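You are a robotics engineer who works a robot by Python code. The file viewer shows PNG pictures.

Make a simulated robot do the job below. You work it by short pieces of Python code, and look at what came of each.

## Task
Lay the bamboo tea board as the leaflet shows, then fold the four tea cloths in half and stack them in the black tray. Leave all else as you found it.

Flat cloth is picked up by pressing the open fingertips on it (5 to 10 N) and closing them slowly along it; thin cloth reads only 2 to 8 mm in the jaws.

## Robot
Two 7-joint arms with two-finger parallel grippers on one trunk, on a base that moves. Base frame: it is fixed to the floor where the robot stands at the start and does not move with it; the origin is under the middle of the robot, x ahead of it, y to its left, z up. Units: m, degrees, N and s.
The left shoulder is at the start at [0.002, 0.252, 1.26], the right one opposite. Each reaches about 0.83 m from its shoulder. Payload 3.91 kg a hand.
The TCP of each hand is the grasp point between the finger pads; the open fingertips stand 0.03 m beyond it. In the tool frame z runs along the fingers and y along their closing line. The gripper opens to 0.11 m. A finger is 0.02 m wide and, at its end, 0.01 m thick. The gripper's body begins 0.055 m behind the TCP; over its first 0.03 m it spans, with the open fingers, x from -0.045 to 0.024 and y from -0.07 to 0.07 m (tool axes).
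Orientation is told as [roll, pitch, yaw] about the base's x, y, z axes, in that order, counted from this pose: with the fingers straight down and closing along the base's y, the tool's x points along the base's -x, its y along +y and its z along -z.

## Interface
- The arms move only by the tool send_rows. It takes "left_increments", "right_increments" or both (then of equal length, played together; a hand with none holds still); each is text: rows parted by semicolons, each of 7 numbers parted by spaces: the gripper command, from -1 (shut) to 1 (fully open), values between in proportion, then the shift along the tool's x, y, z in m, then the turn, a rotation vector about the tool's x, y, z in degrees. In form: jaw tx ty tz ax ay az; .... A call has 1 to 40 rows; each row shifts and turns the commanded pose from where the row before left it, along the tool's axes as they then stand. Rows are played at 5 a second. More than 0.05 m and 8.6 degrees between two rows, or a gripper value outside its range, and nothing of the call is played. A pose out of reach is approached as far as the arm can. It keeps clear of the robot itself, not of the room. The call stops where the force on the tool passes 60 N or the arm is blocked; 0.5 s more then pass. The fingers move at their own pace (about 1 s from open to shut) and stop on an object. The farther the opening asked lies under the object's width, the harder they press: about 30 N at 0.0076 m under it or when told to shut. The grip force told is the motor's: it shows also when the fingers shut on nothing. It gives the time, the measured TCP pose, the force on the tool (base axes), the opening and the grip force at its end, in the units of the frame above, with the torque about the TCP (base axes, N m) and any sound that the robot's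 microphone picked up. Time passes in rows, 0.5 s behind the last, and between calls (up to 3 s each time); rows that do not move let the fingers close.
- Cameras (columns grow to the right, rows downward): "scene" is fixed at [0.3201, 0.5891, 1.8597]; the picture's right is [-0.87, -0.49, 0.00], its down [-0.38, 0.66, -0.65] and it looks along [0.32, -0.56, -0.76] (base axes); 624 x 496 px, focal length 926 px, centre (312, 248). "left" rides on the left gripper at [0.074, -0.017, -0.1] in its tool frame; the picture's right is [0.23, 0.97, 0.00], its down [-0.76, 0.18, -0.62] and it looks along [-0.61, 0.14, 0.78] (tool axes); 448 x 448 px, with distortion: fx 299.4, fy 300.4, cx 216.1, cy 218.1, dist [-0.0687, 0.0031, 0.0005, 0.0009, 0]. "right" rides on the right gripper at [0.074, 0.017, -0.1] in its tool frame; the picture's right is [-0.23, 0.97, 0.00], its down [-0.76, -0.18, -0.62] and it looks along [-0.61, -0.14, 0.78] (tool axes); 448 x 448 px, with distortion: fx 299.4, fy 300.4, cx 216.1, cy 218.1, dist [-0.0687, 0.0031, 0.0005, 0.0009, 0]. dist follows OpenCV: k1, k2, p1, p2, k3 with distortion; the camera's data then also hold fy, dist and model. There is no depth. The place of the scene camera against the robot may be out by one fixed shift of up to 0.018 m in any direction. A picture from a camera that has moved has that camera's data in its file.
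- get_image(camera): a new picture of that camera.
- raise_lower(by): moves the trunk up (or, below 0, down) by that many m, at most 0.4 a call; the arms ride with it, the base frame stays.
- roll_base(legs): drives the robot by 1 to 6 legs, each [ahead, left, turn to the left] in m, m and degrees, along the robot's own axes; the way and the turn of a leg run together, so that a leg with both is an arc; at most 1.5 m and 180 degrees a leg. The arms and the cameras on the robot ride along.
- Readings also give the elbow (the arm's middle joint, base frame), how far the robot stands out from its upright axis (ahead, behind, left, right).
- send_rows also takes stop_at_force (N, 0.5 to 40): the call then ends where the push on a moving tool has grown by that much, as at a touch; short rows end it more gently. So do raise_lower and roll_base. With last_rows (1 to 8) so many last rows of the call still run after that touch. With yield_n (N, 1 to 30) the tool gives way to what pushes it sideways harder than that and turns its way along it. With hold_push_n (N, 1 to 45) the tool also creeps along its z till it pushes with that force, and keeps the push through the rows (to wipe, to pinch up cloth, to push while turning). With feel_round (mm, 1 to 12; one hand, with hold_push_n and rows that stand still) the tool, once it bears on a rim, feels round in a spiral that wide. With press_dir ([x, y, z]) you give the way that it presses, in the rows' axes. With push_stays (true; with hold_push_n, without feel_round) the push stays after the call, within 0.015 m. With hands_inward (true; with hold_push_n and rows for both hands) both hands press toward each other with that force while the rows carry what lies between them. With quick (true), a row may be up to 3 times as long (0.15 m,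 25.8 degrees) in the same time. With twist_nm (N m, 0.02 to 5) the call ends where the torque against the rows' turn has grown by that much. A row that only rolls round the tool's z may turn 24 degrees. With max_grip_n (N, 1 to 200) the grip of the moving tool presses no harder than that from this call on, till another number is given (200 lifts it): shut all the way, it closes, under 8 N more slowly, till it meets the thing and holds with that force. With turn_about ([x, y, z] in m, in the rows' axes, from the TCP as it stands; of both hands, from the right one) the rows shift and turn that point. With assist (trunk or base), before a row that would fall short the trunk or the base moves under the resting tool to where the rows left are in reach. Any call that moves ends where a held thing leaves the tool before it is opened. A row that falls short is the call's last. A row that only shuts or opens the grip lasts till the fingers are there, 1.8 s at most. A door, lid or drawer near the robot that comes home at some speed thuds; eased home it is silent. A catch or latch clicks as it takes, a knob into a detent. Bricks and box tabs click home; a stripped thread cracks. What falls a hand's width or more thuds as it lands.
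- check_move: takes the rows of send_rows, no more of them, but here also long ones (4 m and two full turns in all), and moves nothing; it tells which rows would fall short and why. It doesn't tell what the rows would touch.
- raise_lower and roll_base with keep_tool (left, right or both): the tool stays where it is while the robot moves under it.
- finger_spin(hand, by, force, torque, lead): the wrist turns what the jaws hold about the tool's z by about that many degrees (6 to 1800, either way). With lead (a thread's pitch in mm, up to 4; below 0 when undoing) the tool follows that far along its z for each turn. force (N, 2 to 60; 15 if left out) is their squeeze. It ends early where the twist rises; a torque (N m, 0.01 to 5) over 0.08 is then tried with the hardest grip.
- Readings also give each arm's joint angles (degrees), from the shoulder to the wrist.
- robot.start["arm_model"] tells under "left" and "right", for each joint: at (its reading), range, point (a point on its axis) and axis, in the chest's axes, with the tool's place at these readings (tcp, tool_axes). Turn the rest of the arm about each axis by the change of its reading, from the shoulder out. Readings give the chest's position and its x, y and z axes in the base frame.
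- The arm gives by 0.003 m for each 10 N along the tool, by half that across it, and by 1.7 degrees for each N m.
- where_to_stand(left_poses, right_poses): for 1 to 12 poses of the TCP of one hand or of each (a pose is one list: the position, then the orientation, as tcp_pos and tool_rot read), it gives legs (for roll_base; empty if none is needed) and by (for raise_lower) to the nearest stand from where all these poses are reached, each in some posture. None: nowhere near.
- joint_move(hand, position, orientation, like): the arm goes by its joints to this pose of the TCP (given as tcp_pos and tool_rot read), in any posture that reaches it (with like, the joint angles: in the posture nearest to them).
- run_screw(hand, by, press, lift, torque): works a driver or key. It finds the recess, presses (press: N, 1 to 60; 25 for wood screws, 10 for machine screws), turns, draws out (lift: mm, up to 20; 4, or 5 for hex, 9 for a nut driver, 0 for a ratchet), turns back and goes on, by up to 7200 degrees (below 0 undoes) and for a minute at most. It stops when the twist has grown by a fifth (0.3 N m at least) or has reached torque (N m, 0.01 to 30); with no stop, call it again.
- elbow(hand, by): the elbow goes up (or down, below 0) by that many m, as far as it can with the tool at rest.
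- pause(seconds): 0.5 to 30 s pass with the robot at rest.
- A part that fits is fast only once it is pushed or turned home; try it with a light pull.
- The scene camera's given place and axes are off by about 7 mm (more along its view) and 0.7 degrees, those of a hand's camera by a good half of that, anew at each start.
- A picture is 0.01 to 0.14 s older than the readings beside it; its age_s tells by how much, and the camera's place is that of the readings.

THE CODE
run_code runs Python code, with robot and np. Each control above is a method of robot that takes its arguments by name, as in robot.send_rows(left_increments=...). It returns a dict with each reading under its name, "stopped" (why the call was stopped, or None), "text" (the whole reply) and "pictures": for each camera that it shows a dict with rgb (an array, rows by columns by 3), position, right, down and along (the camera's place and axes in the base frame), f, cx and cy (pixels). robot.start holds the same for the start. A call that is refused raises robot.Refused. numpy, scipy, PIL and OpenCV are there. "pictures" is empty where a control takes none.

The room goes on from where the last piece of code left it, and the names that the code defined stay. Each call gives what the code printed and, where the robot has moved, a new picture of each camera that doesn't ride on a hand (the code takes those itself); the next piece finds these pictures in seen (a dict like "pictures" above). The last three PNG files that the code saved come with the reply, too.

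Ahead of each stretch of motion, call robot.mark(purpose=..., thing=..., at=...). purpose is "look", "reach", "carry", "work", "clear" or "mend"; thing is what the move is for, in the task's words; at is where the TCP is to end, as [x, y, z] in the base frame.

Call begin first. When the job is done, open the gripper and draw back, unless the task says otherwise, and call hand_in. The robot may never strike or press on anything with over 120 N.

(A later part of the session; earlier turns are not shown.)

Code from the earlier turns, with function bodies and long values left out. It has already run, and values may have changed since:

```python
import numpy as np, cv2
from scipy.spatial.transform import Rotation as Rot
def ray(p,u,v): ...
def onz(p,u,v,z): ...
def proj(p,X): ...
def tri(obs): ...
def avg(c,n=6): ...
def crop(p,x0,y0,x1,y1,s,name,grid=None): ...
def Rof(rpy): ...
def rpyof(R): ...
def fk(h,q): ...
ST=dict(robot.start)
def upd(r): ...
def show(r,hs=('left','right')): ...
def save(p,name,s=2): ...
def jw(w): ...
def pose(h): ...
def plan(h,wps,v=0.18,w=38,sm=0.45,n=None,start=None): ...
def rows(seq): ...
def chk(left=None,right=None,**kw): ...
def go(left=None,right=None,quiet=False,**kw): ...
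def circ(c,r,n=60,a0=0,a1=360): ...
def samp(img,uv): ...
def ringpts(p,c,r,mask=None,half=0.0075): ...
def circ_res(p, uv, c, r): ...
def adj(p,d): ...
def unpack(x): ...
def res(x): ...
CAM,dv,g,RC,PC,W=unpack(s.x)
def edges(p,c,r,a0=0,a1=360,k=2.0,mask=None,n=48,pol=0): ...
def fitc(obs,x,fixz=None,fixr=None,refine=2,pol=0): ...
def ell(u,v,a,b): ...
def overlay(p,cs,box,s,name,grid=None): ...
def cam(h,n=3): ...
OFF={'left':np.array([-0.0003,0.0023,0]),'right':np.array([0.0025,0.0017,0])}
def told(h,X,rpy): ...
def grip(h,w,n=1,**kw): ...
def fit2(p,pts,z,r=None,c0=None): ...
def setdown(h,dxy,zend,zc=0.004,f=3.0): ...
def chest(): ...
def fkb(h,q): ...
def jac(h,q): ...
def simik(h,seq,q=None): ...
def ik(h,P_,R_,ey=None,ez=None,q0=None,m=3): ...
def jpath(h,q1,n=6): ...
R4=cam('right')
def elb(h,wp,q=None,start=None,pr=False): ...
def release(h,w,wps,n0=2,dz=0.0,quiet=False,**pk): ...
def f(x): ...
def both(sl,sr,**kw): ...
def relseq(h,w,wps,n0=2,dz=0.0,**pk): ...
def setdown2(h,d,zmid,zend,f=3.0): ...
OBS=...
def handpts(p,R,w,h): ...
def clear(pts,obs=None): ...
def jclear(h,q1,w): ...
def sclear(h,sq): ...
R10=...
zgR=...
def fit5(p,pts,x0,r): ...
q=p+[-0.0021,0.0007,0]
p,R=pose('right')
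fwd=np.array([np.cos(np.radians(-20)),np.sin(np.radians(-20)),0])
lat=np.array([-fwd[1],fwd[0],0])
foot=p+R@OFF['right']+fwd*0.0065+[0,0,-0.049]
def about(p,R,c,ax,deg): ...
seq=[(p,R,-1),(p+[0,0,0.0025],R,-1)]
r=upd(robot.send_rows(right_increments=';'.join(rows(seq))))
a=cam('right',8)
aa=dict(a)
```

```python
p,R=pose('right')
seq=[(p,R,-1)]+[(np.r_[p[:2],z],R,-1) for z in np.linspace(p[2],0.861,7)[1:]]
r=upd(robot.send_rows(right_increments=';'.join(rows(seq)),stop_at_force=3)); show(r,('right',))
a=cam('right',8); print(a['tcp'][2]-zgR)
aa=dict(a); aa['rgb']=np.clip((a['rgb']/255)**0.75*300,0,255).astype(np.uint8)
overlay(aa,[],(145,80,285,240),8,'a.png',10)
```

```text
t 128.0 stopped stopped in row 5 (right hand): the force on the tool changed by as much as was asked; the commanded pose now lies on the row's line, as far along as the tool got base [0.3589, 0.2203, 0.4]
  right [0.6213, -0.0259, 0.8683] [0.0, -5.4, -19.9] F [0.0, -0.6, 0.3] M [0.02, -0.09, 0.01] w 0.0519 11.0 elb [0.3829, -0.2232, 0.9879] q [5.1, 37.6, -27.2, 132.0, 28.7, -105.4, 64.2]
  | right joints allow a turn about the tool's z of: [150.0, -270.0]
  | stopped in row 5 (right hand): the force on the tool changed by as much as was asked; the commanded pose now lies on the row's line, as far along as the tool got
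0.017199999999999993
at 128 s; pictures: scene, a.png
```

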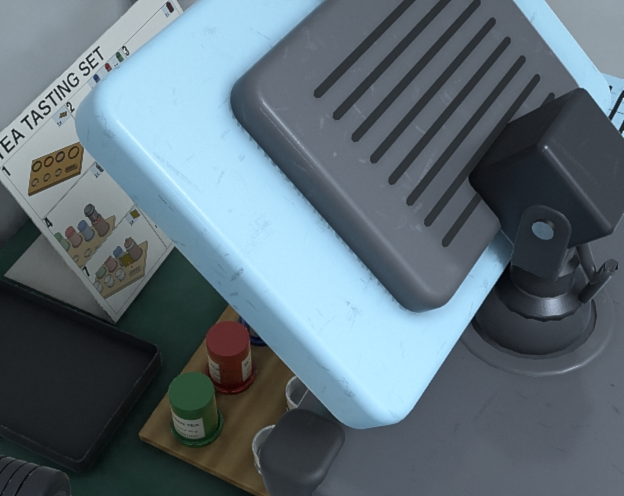

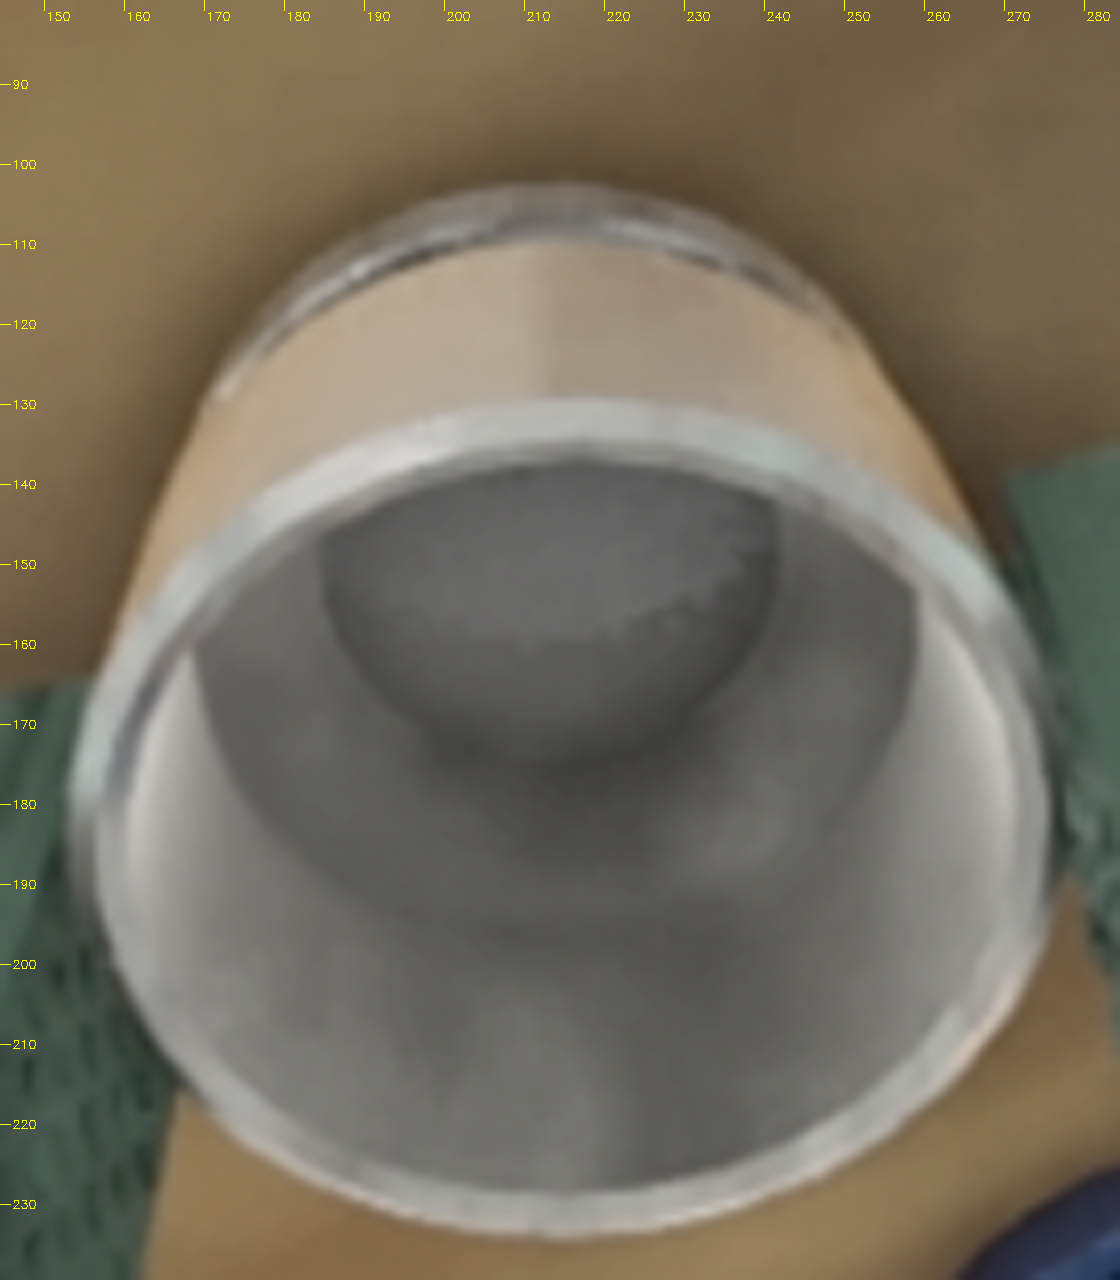

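```python
OBS.append((0.620,-0.026,0.027,0.856))
print(onz(R10,106,132,0.873),onz(R10,92,194.5,0.873),tri([(R10,106,132),(R4,20,99)]),tri([(R10,92,194.5),(R4,90,180)]))
pR,_=pose('right'); o=[0,-15,-77.5]
wp=[(pR+[0,0,0.05],None,0.066),([0.605,-0.15,0.935],[0,-12,-50],0.04),([0.598,-0.30,0.935],o,0.035)]
E,Q=elb('right',wp); print(chk(right=wp)); print([round(float(clear(handpts(p,R,(j+1)*.055,'right'))),3) for p,R,j in relseq('right',0.066,wp)]); print(E[:,1])
```

```text
[ 0.5939 -0.285   0.873 ] [ 0.6076 -0.3513  0.873 ] (array([ 0.594 , -0.2859,  0.8719]), [8.50157444228977e-05, 8.501574442283135e-05]) (array([ 0.6081, -0.3544,  0.8704]), [0.00016485654186482326, 0.00016485654186480545])
right elbow y -0.276 -0.223 z min 0.988 err 0.0 qend [ -19.   45.   28.  126.   38. -106.   82.] elb end [ 0.2885 -0.2756  1.0453]
['every row is in reach']
[0.006, 0.006, 0.006, 0.006, 0.008, 0.026, 0.034, 0.041, 0.05, 0.055, 0.073, 0.088, 0.104, 0.118, 0.118]
[-0.2233 -0.2235 -0.2249 -0.2318 -0.2441 -0.2561 -0.265  -0.2708 -0.2738
 -0.2747 -0.275  -0.2754 -0.2756]
at 128 s; pictures: scene
```

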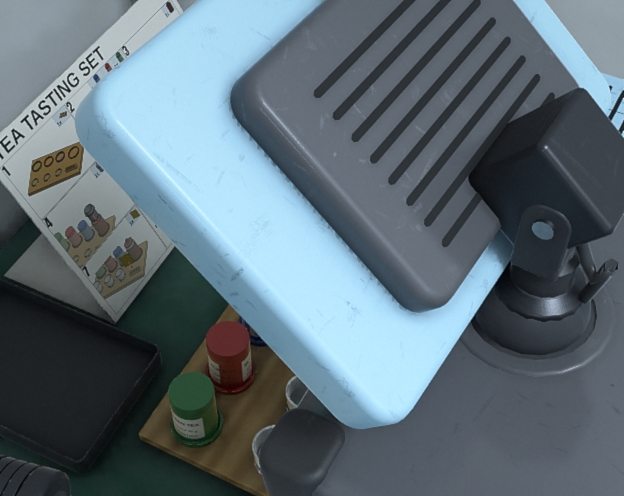

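```python
robot.mark(purpose='reach',thing='yellow card',at=[0.60,-0.315,0.877])
r=release('right',0.066,[(pR+[0,0,0.05],None,0.066)],dz=-0.0005)
C3=cam('right',6); save(C3,'c.png')
r=go(right=wp[1:])
R11=cam('right',4); overlay(R11,[np.array([[0.594,-0.2859,0.8715],[0.608,-0.3535,0.8715]])],(120,20,320,220),6,'a.png',10)
```

```text
t 129.9 stopped None base [0.3589, 0.2203, 0.4]
  right [0.6203, -0.0261, 0.9195] [0.0, -5.5, -20.0] F [-0.6, -0.2, 0.2] M [0.03, -0.08, 0.0] w 0.066 0.0 elb [0.4209, -0.2499, 1.015] q [13.8, 43.9, -30.9, 138.4, 39.0, -110.2, 73.7]
  | right joints allow a turn about the tool's z of: [100.0, -270.0]
t 132.8 stopped None base [0.3588, 0.2203, 0.4]
  right [0.5986, -0.3002, 0.9353] [0.1, -14.7, -77.4] F [-0.6, 0.3, 0.7] M [-0.04, -0.05, 0.06] w 0.0367 0.1 elb [0.414, -0.347, 1.3561] q [-6.4, 111.0, -32.9, 125.7, 61.5, -48.1, 127.5]
  | right joints allow a turn about the tool's z of: [50.0, -360.0]
at 133 s; pictures: scene, c.png, a.png
```

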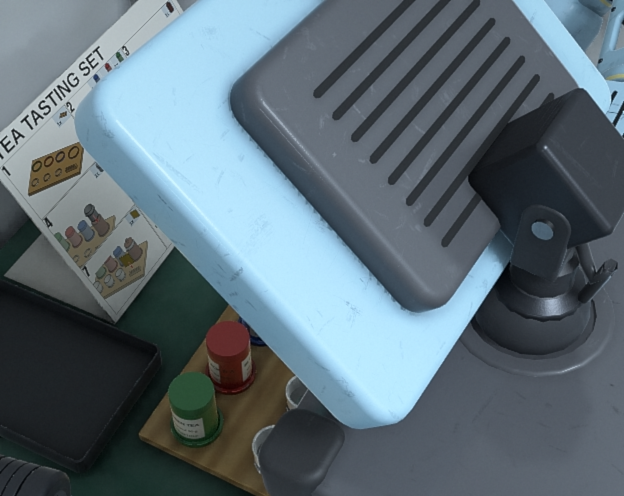

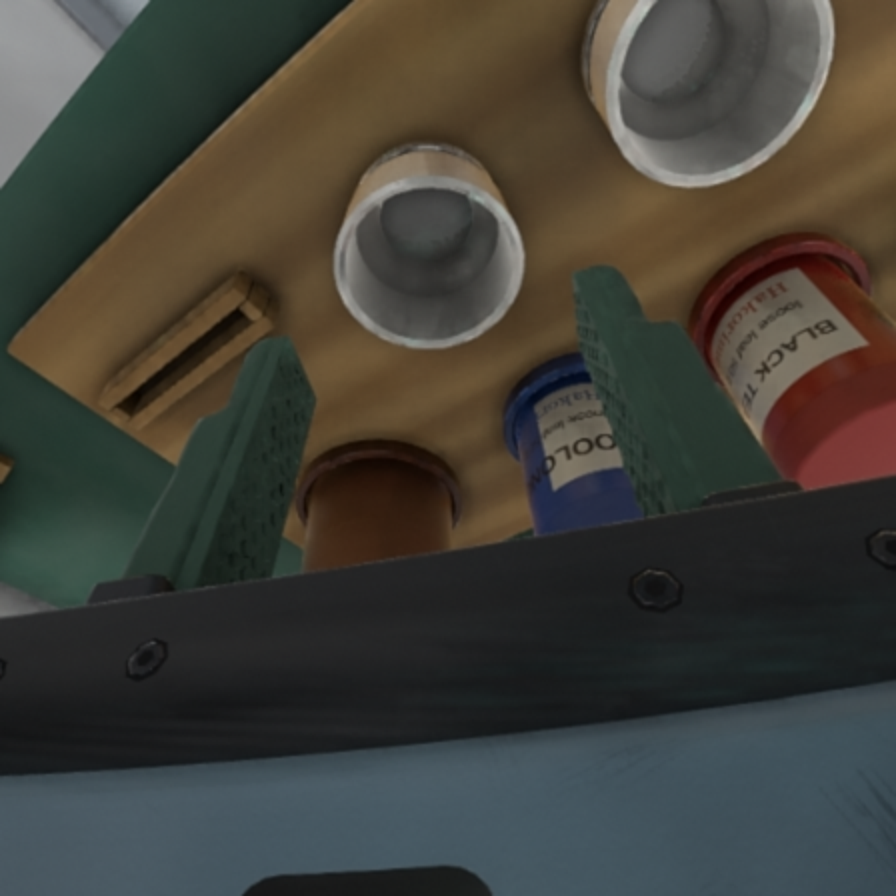

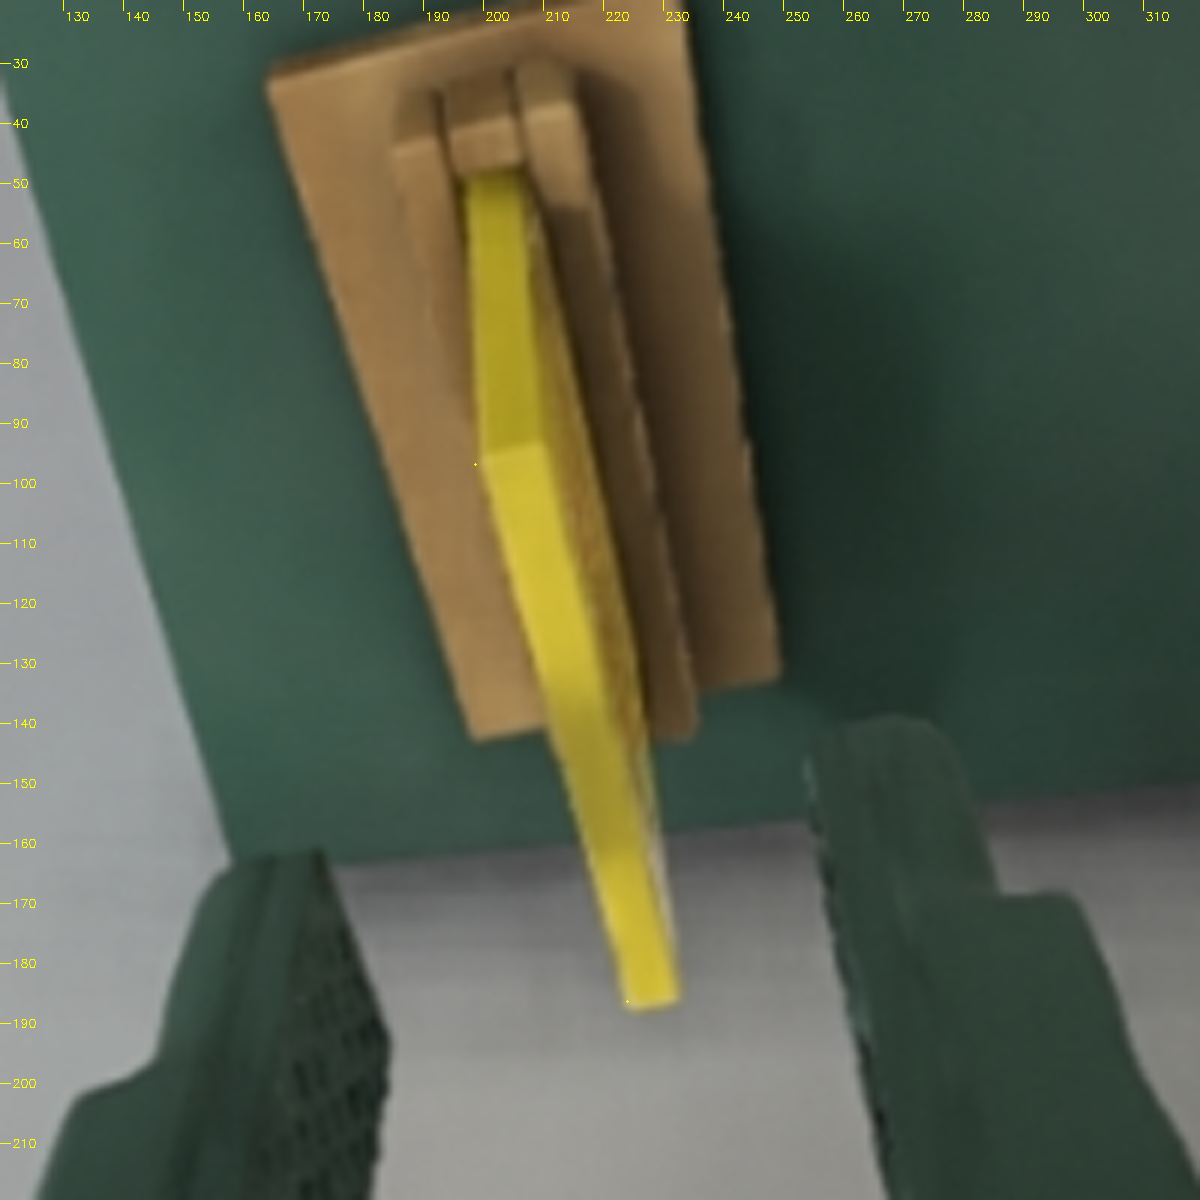

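```python
print(ST['stands out'])
robot.mark(purpose='reach',thing='yellow card',at=[0.5986,-0.3002,0.9353])
r=upd(robot.roll_base(legs=[[0.0,0.07,0]],keep_tool='right')); show(r); print(r['stands out'])
R12=cam('right',4); overlay(R12,[np.array([[0.594,-0.2859,0.8715],[0.608,-0.3535,0.8715]])],(120,20,320,220),6,'a.png',10)
L8=cam('left',3); save(L8,'l.png')
def rimfit(p,c,z=0.855):
    x=np.r_[c,z,0.027]
    for i in range(3):
        e=edges(p,x[:3],x[3],k=3 if i==0 else 1.5,pol=-1)
        x=fitc([(p,e)],x,fixr=0.027,refine=0)[0]
    return x,fit5(p,e,x[:3],0.027)
print(rimfit(C3,[.6205,-.026]),rimfit(C3,[.6155,.059]))
```

```text
[0.35, 0.28, 0.58, 0.64]
t 134.9 stopped None base [0.3593, 0.2881, 0.4]
  left [0.659, 0.5097, 1.0019] [0.1, 0.1, -0.1] F [0.1, -0.1, -0.1] M [0.02, 0.03, 0.0] w 0.0741 0.0 elb [0.5558, 0.7999, 1.1761] q [71.9, 54.7, -76.5, 133.1, 75.0, -94.6, 75.5]
  right [0.598, -0.2996, 0.9341] [0.0, -14.7, -77.3] F [0.0, 0.1, 0.6] M [-0.02, 0.01, 0.05] w 0.0367 0.1 elb [0.4162, -0.2702, 1.3739] q [-6.7, 114.9, -38.8, 115.0, 71.0, -36.5, 114.1]
[0.35, 0.28, 0.58, 0.64]
(array([ 0.6201, -0.0248,  0.8561,  0.027 ]), (array([ 0.62  , -0.0247,  0.8565]), array([-0.2,  0.8]), 0.18)) (array([0.6157, 0.0606, 0.8547, 0.027 ]), (array([0.6157, 0.0606, 0.8549]), array([0.3, 0.7]), 0.17))
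at 135 s; pictures: scene, a.png, l.png
```

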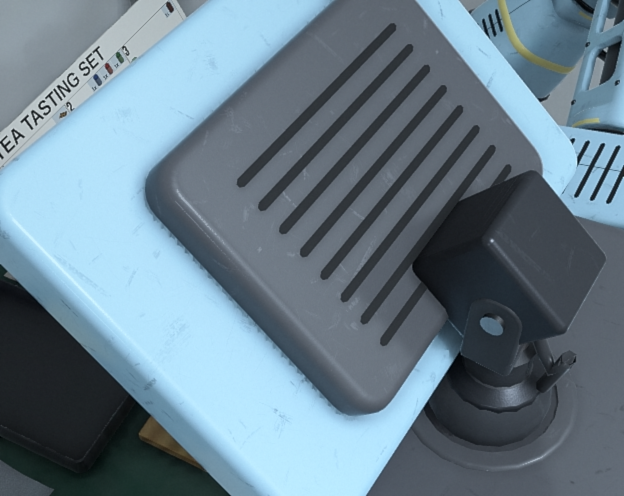

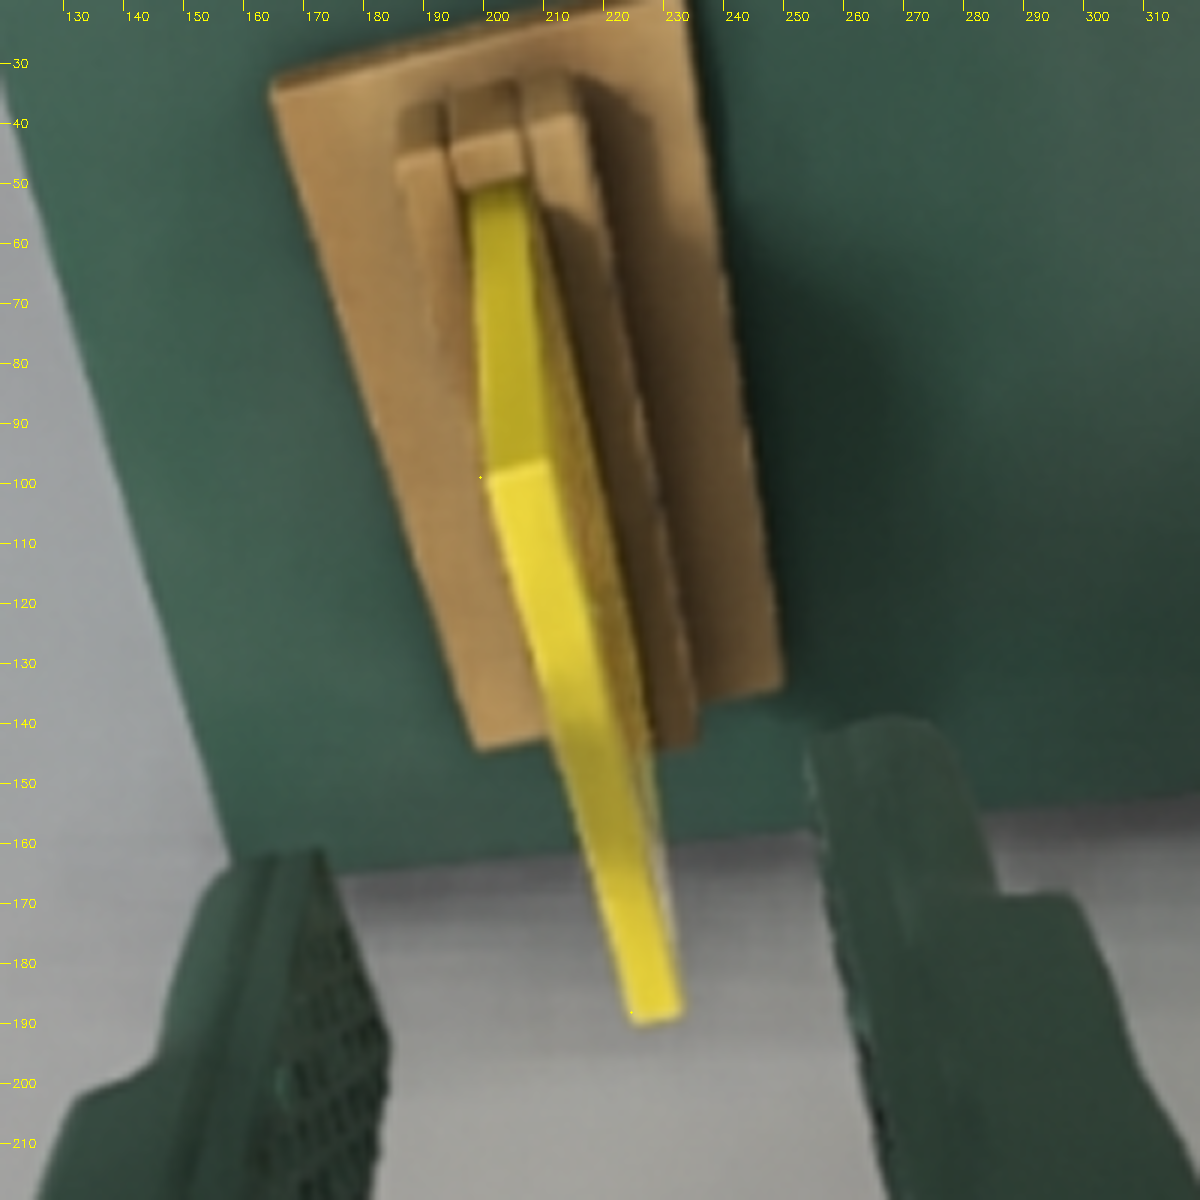

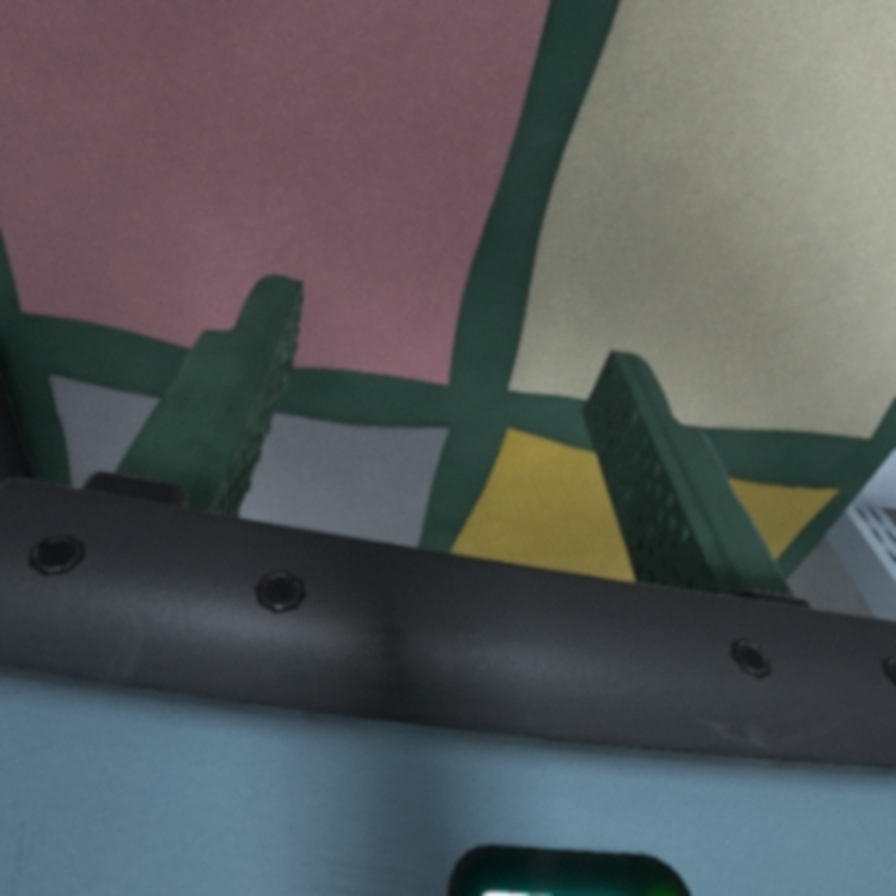

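```python
A_=onz(R12,205.8,97.3,0.8715); B_=onz(R12,229,189.3,0.8715); cc=(A_+B_)/2; yaw=np.degrees(np.arctan2(*(B_-A_)[1::-1])); print(A_,B_,np.linalg.norm(A_-B_),yaw)
print('thick',np.linalg.norm(onz(R12,200.6,98.3,0.8715)-onz(R12,211,96,0.8715)))
o=[0,-15,yaw]; fw=np.array([np.cos(np.radians(yaw)),np.sin(np.radians(yaw)),0])
g=told('right',np.r_[cc[:2],0.876]-fw*0.005,o)
S_=(PC['s1']+PC['s2']+PC['s3']+PC['s4'])/4; sd=PC['s1']+PC['s2']-PC['s3']-PC['s4']; syaw=np.degrees(np.arctan2(sd[1],sd[0])); print(S_,syaw)
o2=[0,-15,syaw]; fw2=np.array([np.cos(np.radians(syaw)),np.sin(np.radians(syaw)),0])
t=told('right',np.r_[S_[:2]+[0.002,0.001],0.915]-fw2*0.005,o2)
w1=[(g+[0,0,0.035],o,0.03,0.1),(g,None,None,0.08)]
w2=[(g+[0,0,0.03],None,None,0.06),(g+[0,0,0.052],None,None),([t[0],t[1],0.928],o2,None),(t,None,None,0.08)]
E,Q=elb('right',w1+w2); print(chk(right=w1+w2),sclear('right',plan('right',w1+w2)))
robot.mark(purpose='reach',thing='yellow card',at=g.tolist())
r=go(right=w1); r=grip('right',0,max_grip_n=15)
b=cam('right',4); save(b,'b.png')
```

```text
[ 0.5972 -0.285   0.8715] [ 0.611  -0.3547  0.8715] 0.07105276049827432 -78.82030466463841
thick 0.00542458520428393
[ 0.6096 -0.1312  0.8319] -86.66802555171672
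right elbow y -0.293 -0.266 z min 1.123 err 0.0004 qend [ -6.  67. -10. 132.  46. -98. 128.] elb end [ 0.3626 -0.2656  1.1232]
['every row is in reach'] 0.04978596150964036
t 137.1 stopped None base [0.3593, 0.2882, 0.4]
  right [0.6021, -0.3173, 0.878] [0.0, -14.9, -78.9] F [0.0, -0.1, 0.4] M [0.01, 0.0, 0.05] w 0.0298 0.0 elb [0.4061, -0.288, 1.307] q [-11.2, 102.7, -33.5, 106.0, 65.6, -40.5, 112.3]
  | right joints allow a turn about the tool's z of: [60.0, -360.0]
t 138.5 stopped None base [0.3593, 0.2882, 0.4]
  right [0.6021, -0.3172, 0.878] [0.0, -14.9, -78.9] F [-0.1, -0.2, 0.5] M [0.02, 0.01, 0.05] w 0.0053 30.3 elb [0.4061, -0.288, 1.307] q [-11.2, 102.7, -33.5, 106.0, 65.6, -40.5, 112.3]
  | right joints allow a turn about the tool's z of: [60.0, -360.0]
at 139 s; pictures: scene, b.png
```

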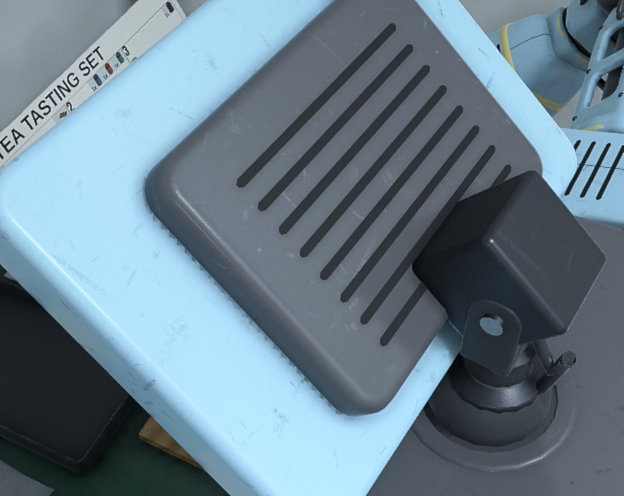

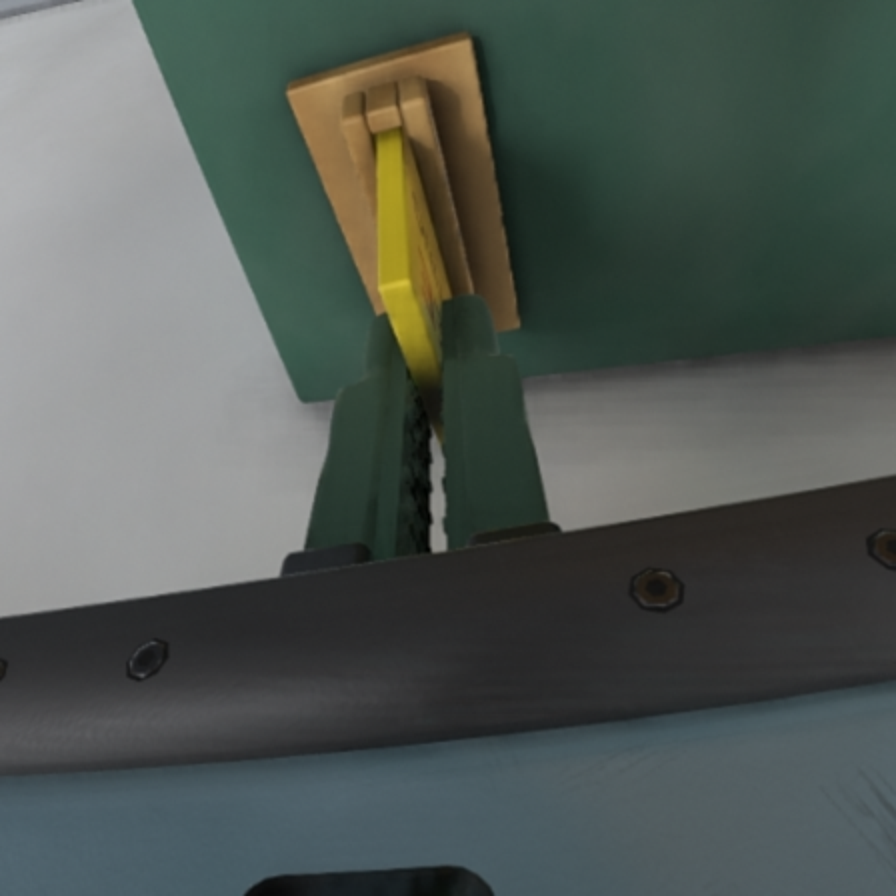

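```python
zgC=ST['right_tcp_pos'][2]; g,_=pose('right')
robot.mark(purpose='carry',thing='yellow card',at=[t[0],t[1],0.889])
r=go(right=[(g+[0,0,0.022],None,None,0.06),(g+[0,0,0.05],None,None,0.12)])
b2=cam('right',3); save(b2,'b.png')
# holder still on the table? compare where it shows with where it stood
X=onz(b,144.5,47,0.806); uv=proj(b2,X)[0]; col=samp(b2['rgb'],uv+[4,3]); print(uv,col)
if col[0]>col[1]*1.15:
    t[2]=0.917
    r=go(right=[([t[0],t[1],0.928],o2,None),(t,None,None,0.08)])
    a=cam('right',6); overlay(a,[np.array([PC[k] for k in('s1','s2','s3','s4')])],(150,20,280,200),8,'a.png',10); save(a,'c.png')
```

```text
t 140.2 stopped None base [0.3593, 0.2883, 0.4]
  right [0.6023, -0.317, 0.9277] [0.0, -14.9, -78.9] F [-0.5, -0.1, 0.3] M [0.01, -0.04, 0.06] w 0.0054 15.6 elb [0.4171, -0.2729, 1.3651] q [-8.0, 113.2, -37.9, 110.9, 73.5, -36.3, 111.2]
  | right joints allow a turn about the tool's z of: [60.0, -360.0]
Traceback (most recent call last):
  File "code71", line 7, in <module>
    X=onz(b,144.5,47,0.806); uv=proj(b2,X)[0]; col=samp(b2['rgb'],uv+[4,3]); print(uv,col)
                                                   ~~~~^^^^^^^^^^^^^^^^^^^^
  File "code11", line 12, in samp
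    def samp(img,uv): return np.stack([map_coordinates(img[...,k].astype(float),[uv[...,1],uv[...,0]],order=1,mode='nearest') for k in range(3)],-1)
                                       ~~~~~~~~~~~~~~~^^^^^^^^^^^^^^^^^^^^^^^^^^^^^^^^^^^^^^^^^^^^^^^^^^^^^^^^^^^^^^^^^^^^^^^
RuntimeError: input and output rank must be > 0
at 140 s; pictures: scene, b.png
```

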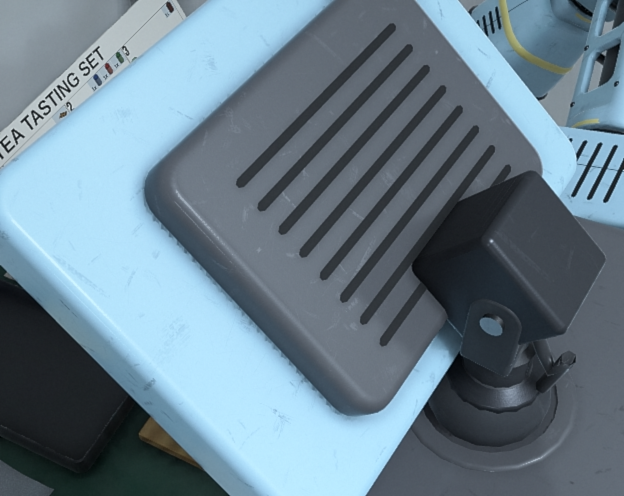

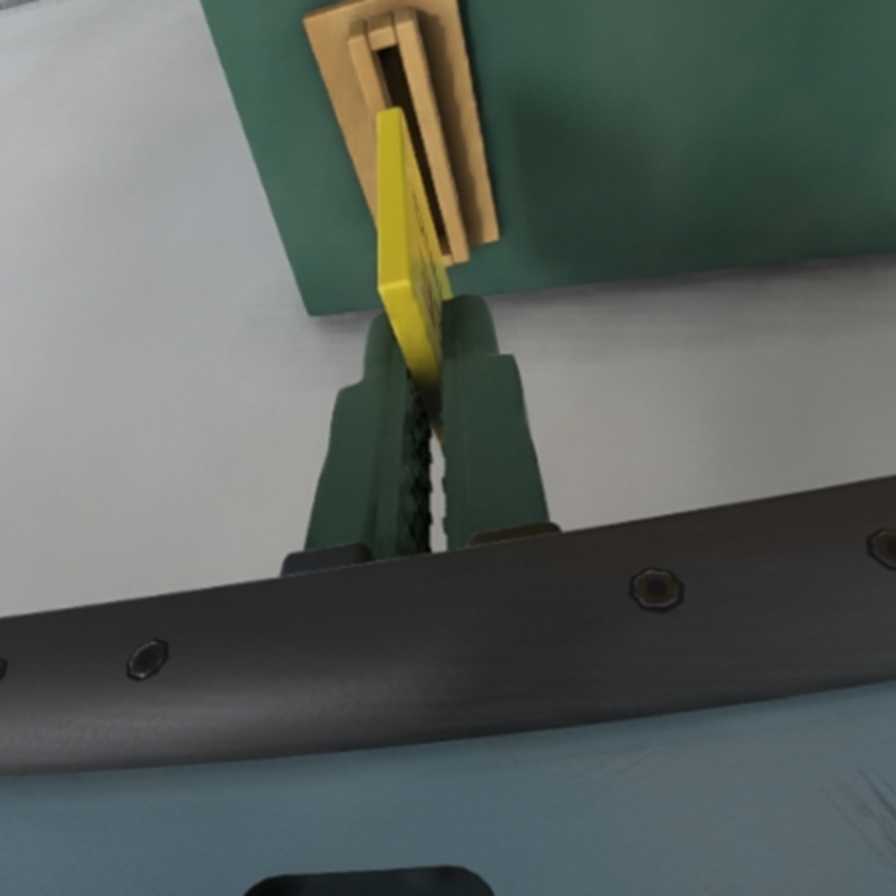

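```python
t[2]=0.915
wp=[([t[0],t[1],0.928],o2,None),(t,None,None,0.08)]; elb('right',wp); print(chk(right=wp))
r=go(right=wp)
a=cam('right',6); overlay(a,[np.array([PC[k] for k in('s1','s2','s3','s4')])],(160,20,260,180),8,'a.png',10); save(a,'c.png')
overlay(b2,[],(160,0,260,160),8,'b.png',10)
```

```text
right elbow y -0.289 -0.273 z min 1.146 err 0.0037 qend [ -4.  72. -15. 132.  48. -94. 132.] elb end [ 0.3732 -0.2744  1.1465]
['every row is in reach']
t 142.4 stopped None base [0.3593, 0.2882, 0.4]
  right [0.61, -0.1276, 0.9154] [0.2, -15.1, -86.4] F [-0.1, -0.2, 0.3] M [0.02, 0.0, 0.06] w 0.0054 15.7 elb [0.374, -0.2749, 1.149] q [-3.5, 72.5, -15.2, 132.3, 48.3, -93.5, 131.9]
  | right joints allow a turn about the tool's z of: [60.0, -310.0]
at 142 s; pictures: scene, a.png, c.png, b.png
```

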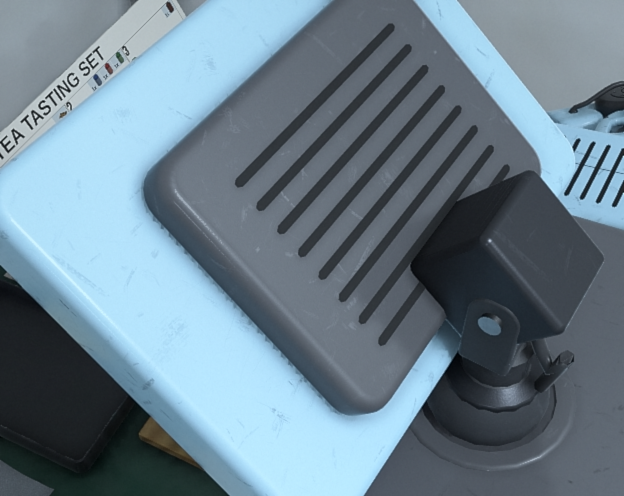

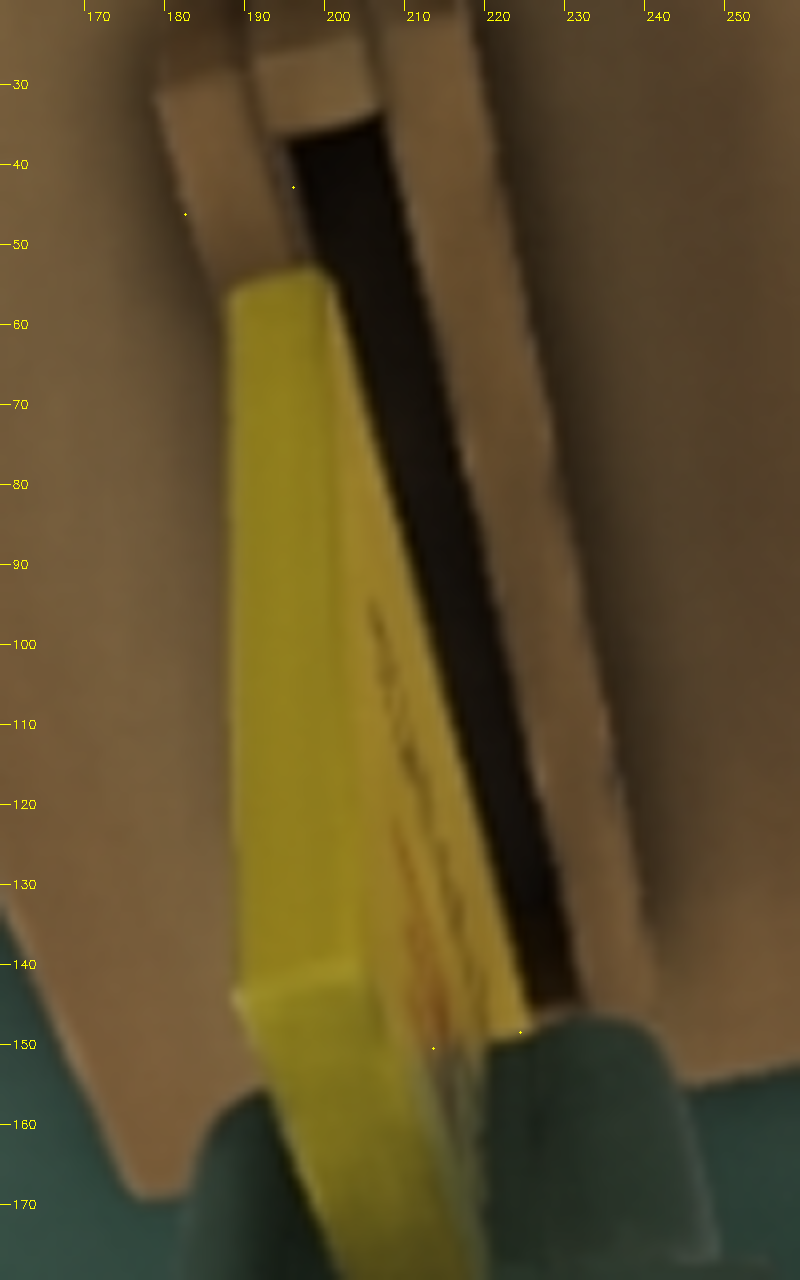

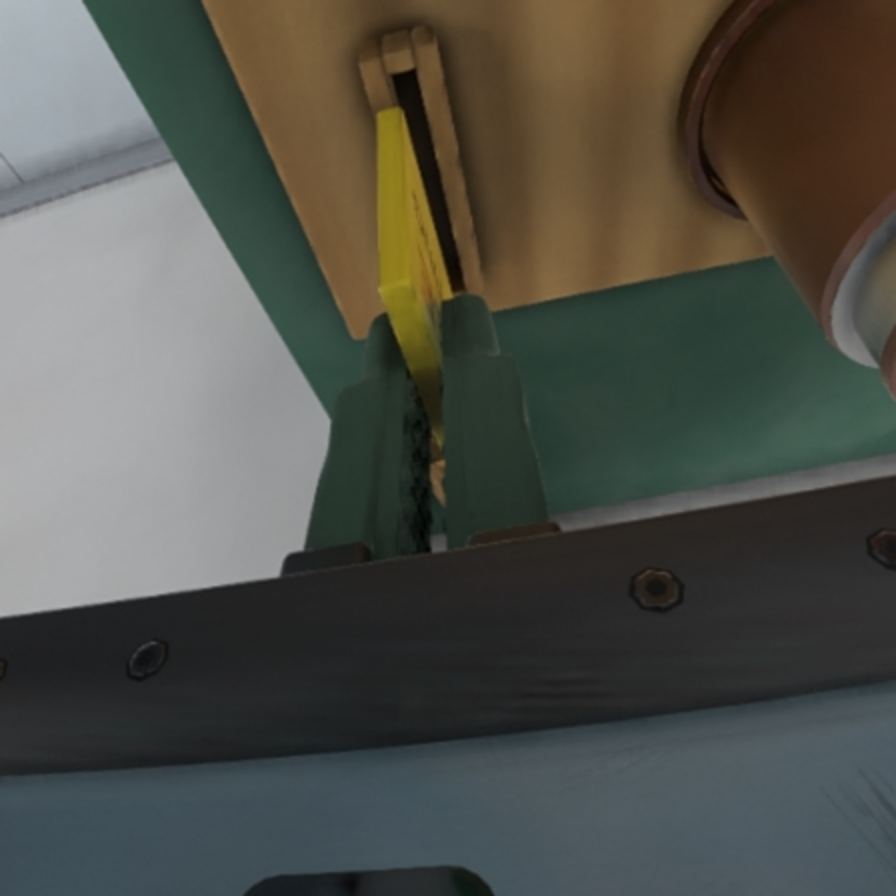

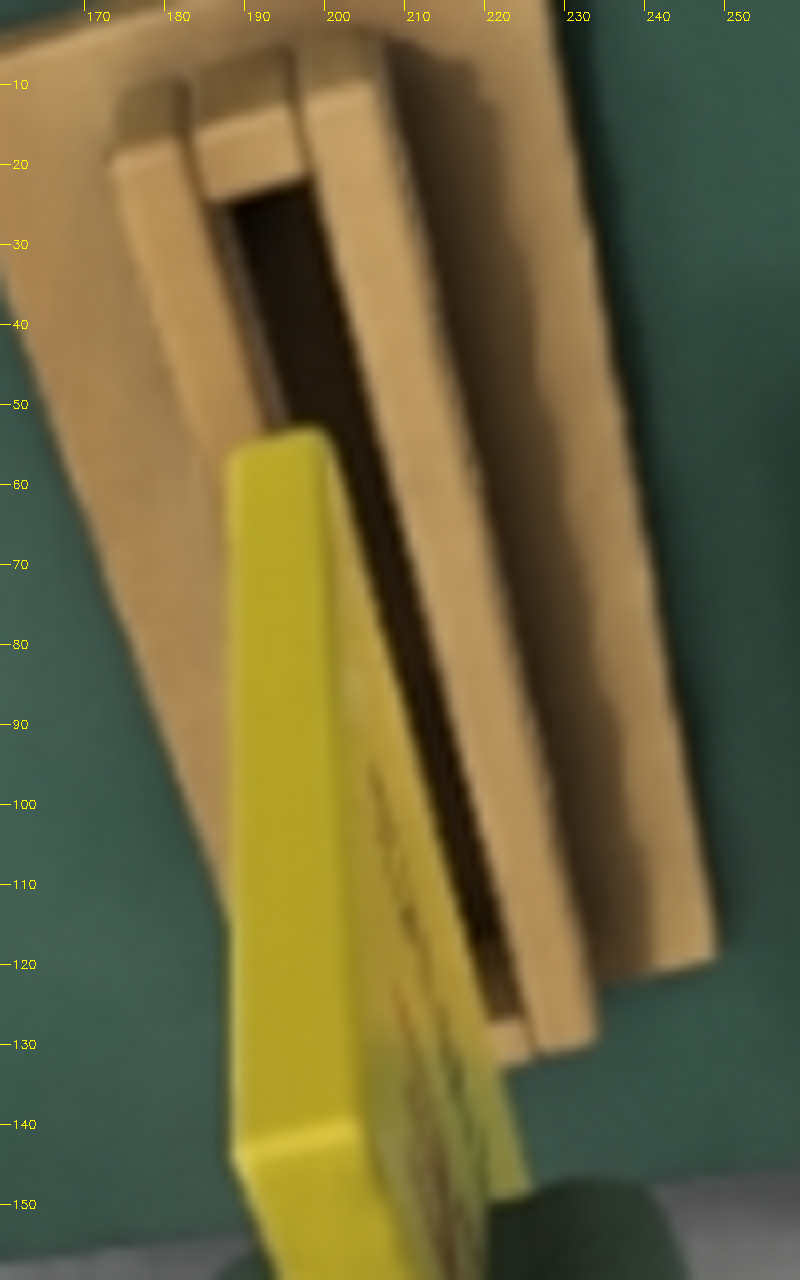

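```python
def slotfit(p,nl,nr,fr,z):
    NL,NR,FR=[onz(p,*u,z) for u in (nl,nr,fr)]; d=FR-NR; L=np.linalg.norm(d); e=d/L; n=np.array([-e[1],e[0],0]); w=(NR-NL)@n
    return dict(near=(NR-n*w/2),L=round(L,4),w=round(w,4),yaw=round(np.degrees(np.arctan2(e[1],e[0])),2),c=(NR+FR)/2-n*w/2)
for z in (0.818,0.821): print('holder',z,slotfit(b2,(185.3,25),(198.5,21.7),(225.3,126.3),z))
for z in (0.832,0.835): print('slot',z,slotfit(a,(193.3,37),(207.5,33.5),(232.3,144.5),z))
for zb0 in (0.803,0.806):
    print('card in b2',zb0,slotfit(b2,(188,56),(200.5,52.5),(226,148),zb0+b2['tcp'][2]-zgC))
    print('card now',zb0,slotfit(a,(188,56),(200.5,52.5),(226,148),zb0+a['tcp'][2]-zgC))
```

```text
holder 0.818 {'near': array([ 0.5966, -0.2842,  0.818 ]), 'L': np.float64(0.0735), 'w': np.float64(0.0077), 'yaw': np.float64(-78.66), 'c': array([ 0.6038, -0.3203,  0.818 ])}
holder 0.821 {'near': array([ 0.5967, -0.2832,  0.821 ]), 'L': np.float64(0.0723), 'w': np.float64(0.0076), 'yaw': np.float64(-78.66), 'c': array([ 0.6038, -0.3186,  0.821 ])}
slot 0.832 {'near': array([ 0.6139, -0.0921,  0.832 ]), 'L': np.float64(0.0726), 'w': np.float64(0.0073), 'yaw': np.float64(-87.15), 'c': array([ 0.6157, -0.1283,  0.832 ])}
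slot 0.835 {'near': array([ 0.614 , -0.0909,  0.835 ]), 'L': np.float64(0.0713), 'w': np.float64(0.0071), 'yaw': np.float64(-87.15), 'c': array([ 0.6158, -0.1265,  0.835 ])}
card in b2 0.803 {'near': array([ 0.5975, -0.2862,  0.8527]), 'L': np.float64(0.0626), 'w': np.float64(0.0064), 'yaw': np.float64(-78.82), 'c': array([ 0.6035, -0.3169,  0.8527])}
card now 0.803 {'near': array([ 0.6096, -0.097 ,  0.8404]), 'L': np.float64(0.0628), 'w': np.float64(0.0064), 'yaw': np.float64(-86.29), 'c': array([ 0.6116, -0.1283,  0.8404])}
card in b2 0.806 {'near': array([ 0.5976, -0.2848,  0.8557]), 'L': np.float64(0.0613), 'w': np.float64(0.0063), 'yaw': np.float64(-78.82), 'c': array([ 0.6035, -0.3149,  0.8557])}
card now 0.806 {'near': array([ 0.6098, -0.0957,  0.8434]), 'L': np.float64(0.0615), 'w': np.float64(0.0063), 'yaw': np.float64(-86.29), 'c': array([ 0.6118, -0.1264,  0.8434])}
at 142 s; pictures: none, as the robot has not moved
```

```python
p,R=pose('right'); Rn=Rot.from_euler('z',-0.75,degrees=True).as_matrix()@R
q=p+[0.0038,0.0029,-0.007]
seq=[(p,R,-1),(p+(q-p)*[.7,.7,.4],Rn,-1),(q,Rn,-1)]
r=upd(robot.send_rows(right_increments=';'.join(rows(seq)),stop_at_force=2.5)); show(r,('right',))
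a=cam('right',6); overlay(a,[],(160,20,260,180),8,'a.png',10)
```

```text
t 143.1 stopped None base [0.3593, 0.2883, 0.4]
  right [0.6134, -0.1252, 0.9081] [0.1, -15.1, -87.4] F [-0.5, -0.3, 0.0] M [0.01, -0.06, 0.07] w 0.0054 16.1 elb [0.375, -0.2699, 1.1359] q [-1.7, 70.2, -16.9, 131.0, 46.8, -94.7, 131.9]
  | right joints allow a turn about the tool's z of: [60.0, -310.0]
at 143 s; pictures: scene, a.png
```

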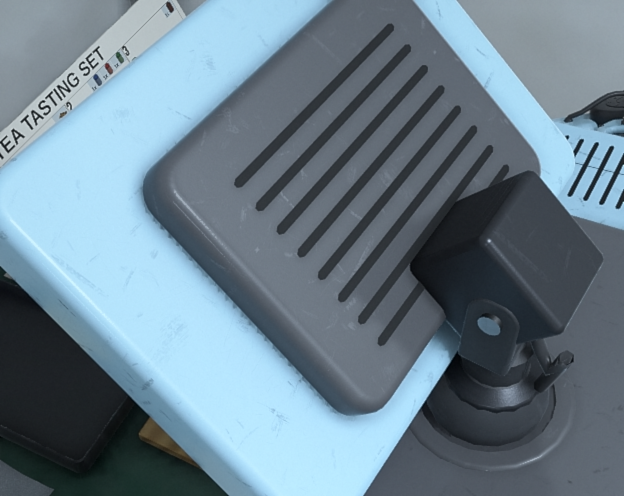

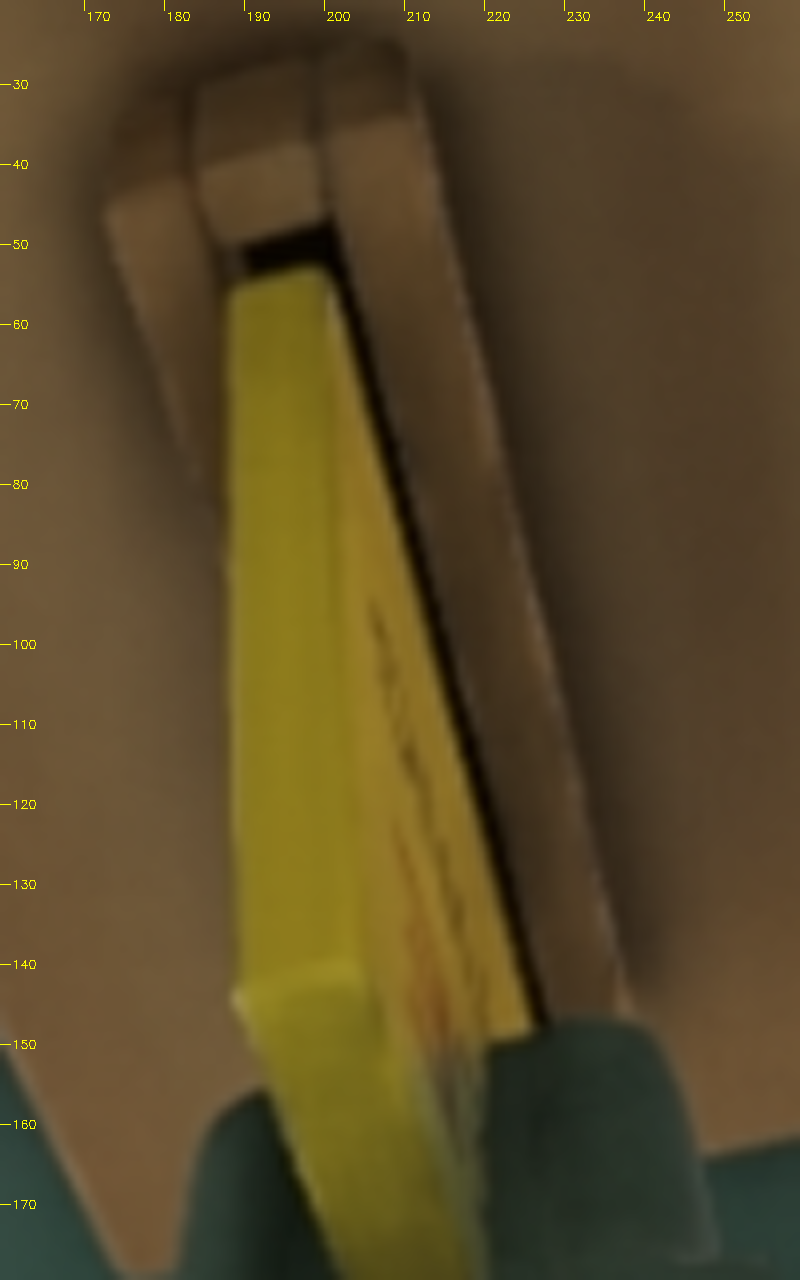

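```python
p,R=pose('right')
seq=[(p,R,-1)]+[(np.r_[p[:2],z],R,-1) for z in np.linspace(p[2],0.883,11)[1:]]
r=upd(robot.send_rows(right_increments=';'.join(rows(seq)),stop_at_force=4)); show(r,('right',))
a=cam('right',6); save(a,'c.png'); print(a['tcp'][2]-zgC)
```

```text
t 144.4 stopped stopped in row 4 (right hand): the force on the tool changed by as much as was asked; the commanded pose now lies on the row's line, as far along as the tool got base [0.3593, 0.2883, 0.4]
  right [0.613, -0.1249, 0.9028] [0.1, -15.1, -87.4] F [-0.1, -0.1, 1.0] M [0.06, -0.01, 0.06] w 0.0054 15.9 elb [0.3749, -0.2692, 1.1321] q [-1.8, 69.6, -17.4, 130.4, 46.1, -94.3, 131.6]
  | right joints allow a turn about the tool's z of: [70.0, -310.0]
  | stopped in row 4 (right hand): the force on the tool changed by as much as was asked; the commanded pose now lies on the row's line, as far along as the tool got
0.024800000000000044
at 144 s; pictures: scene, c.png
```

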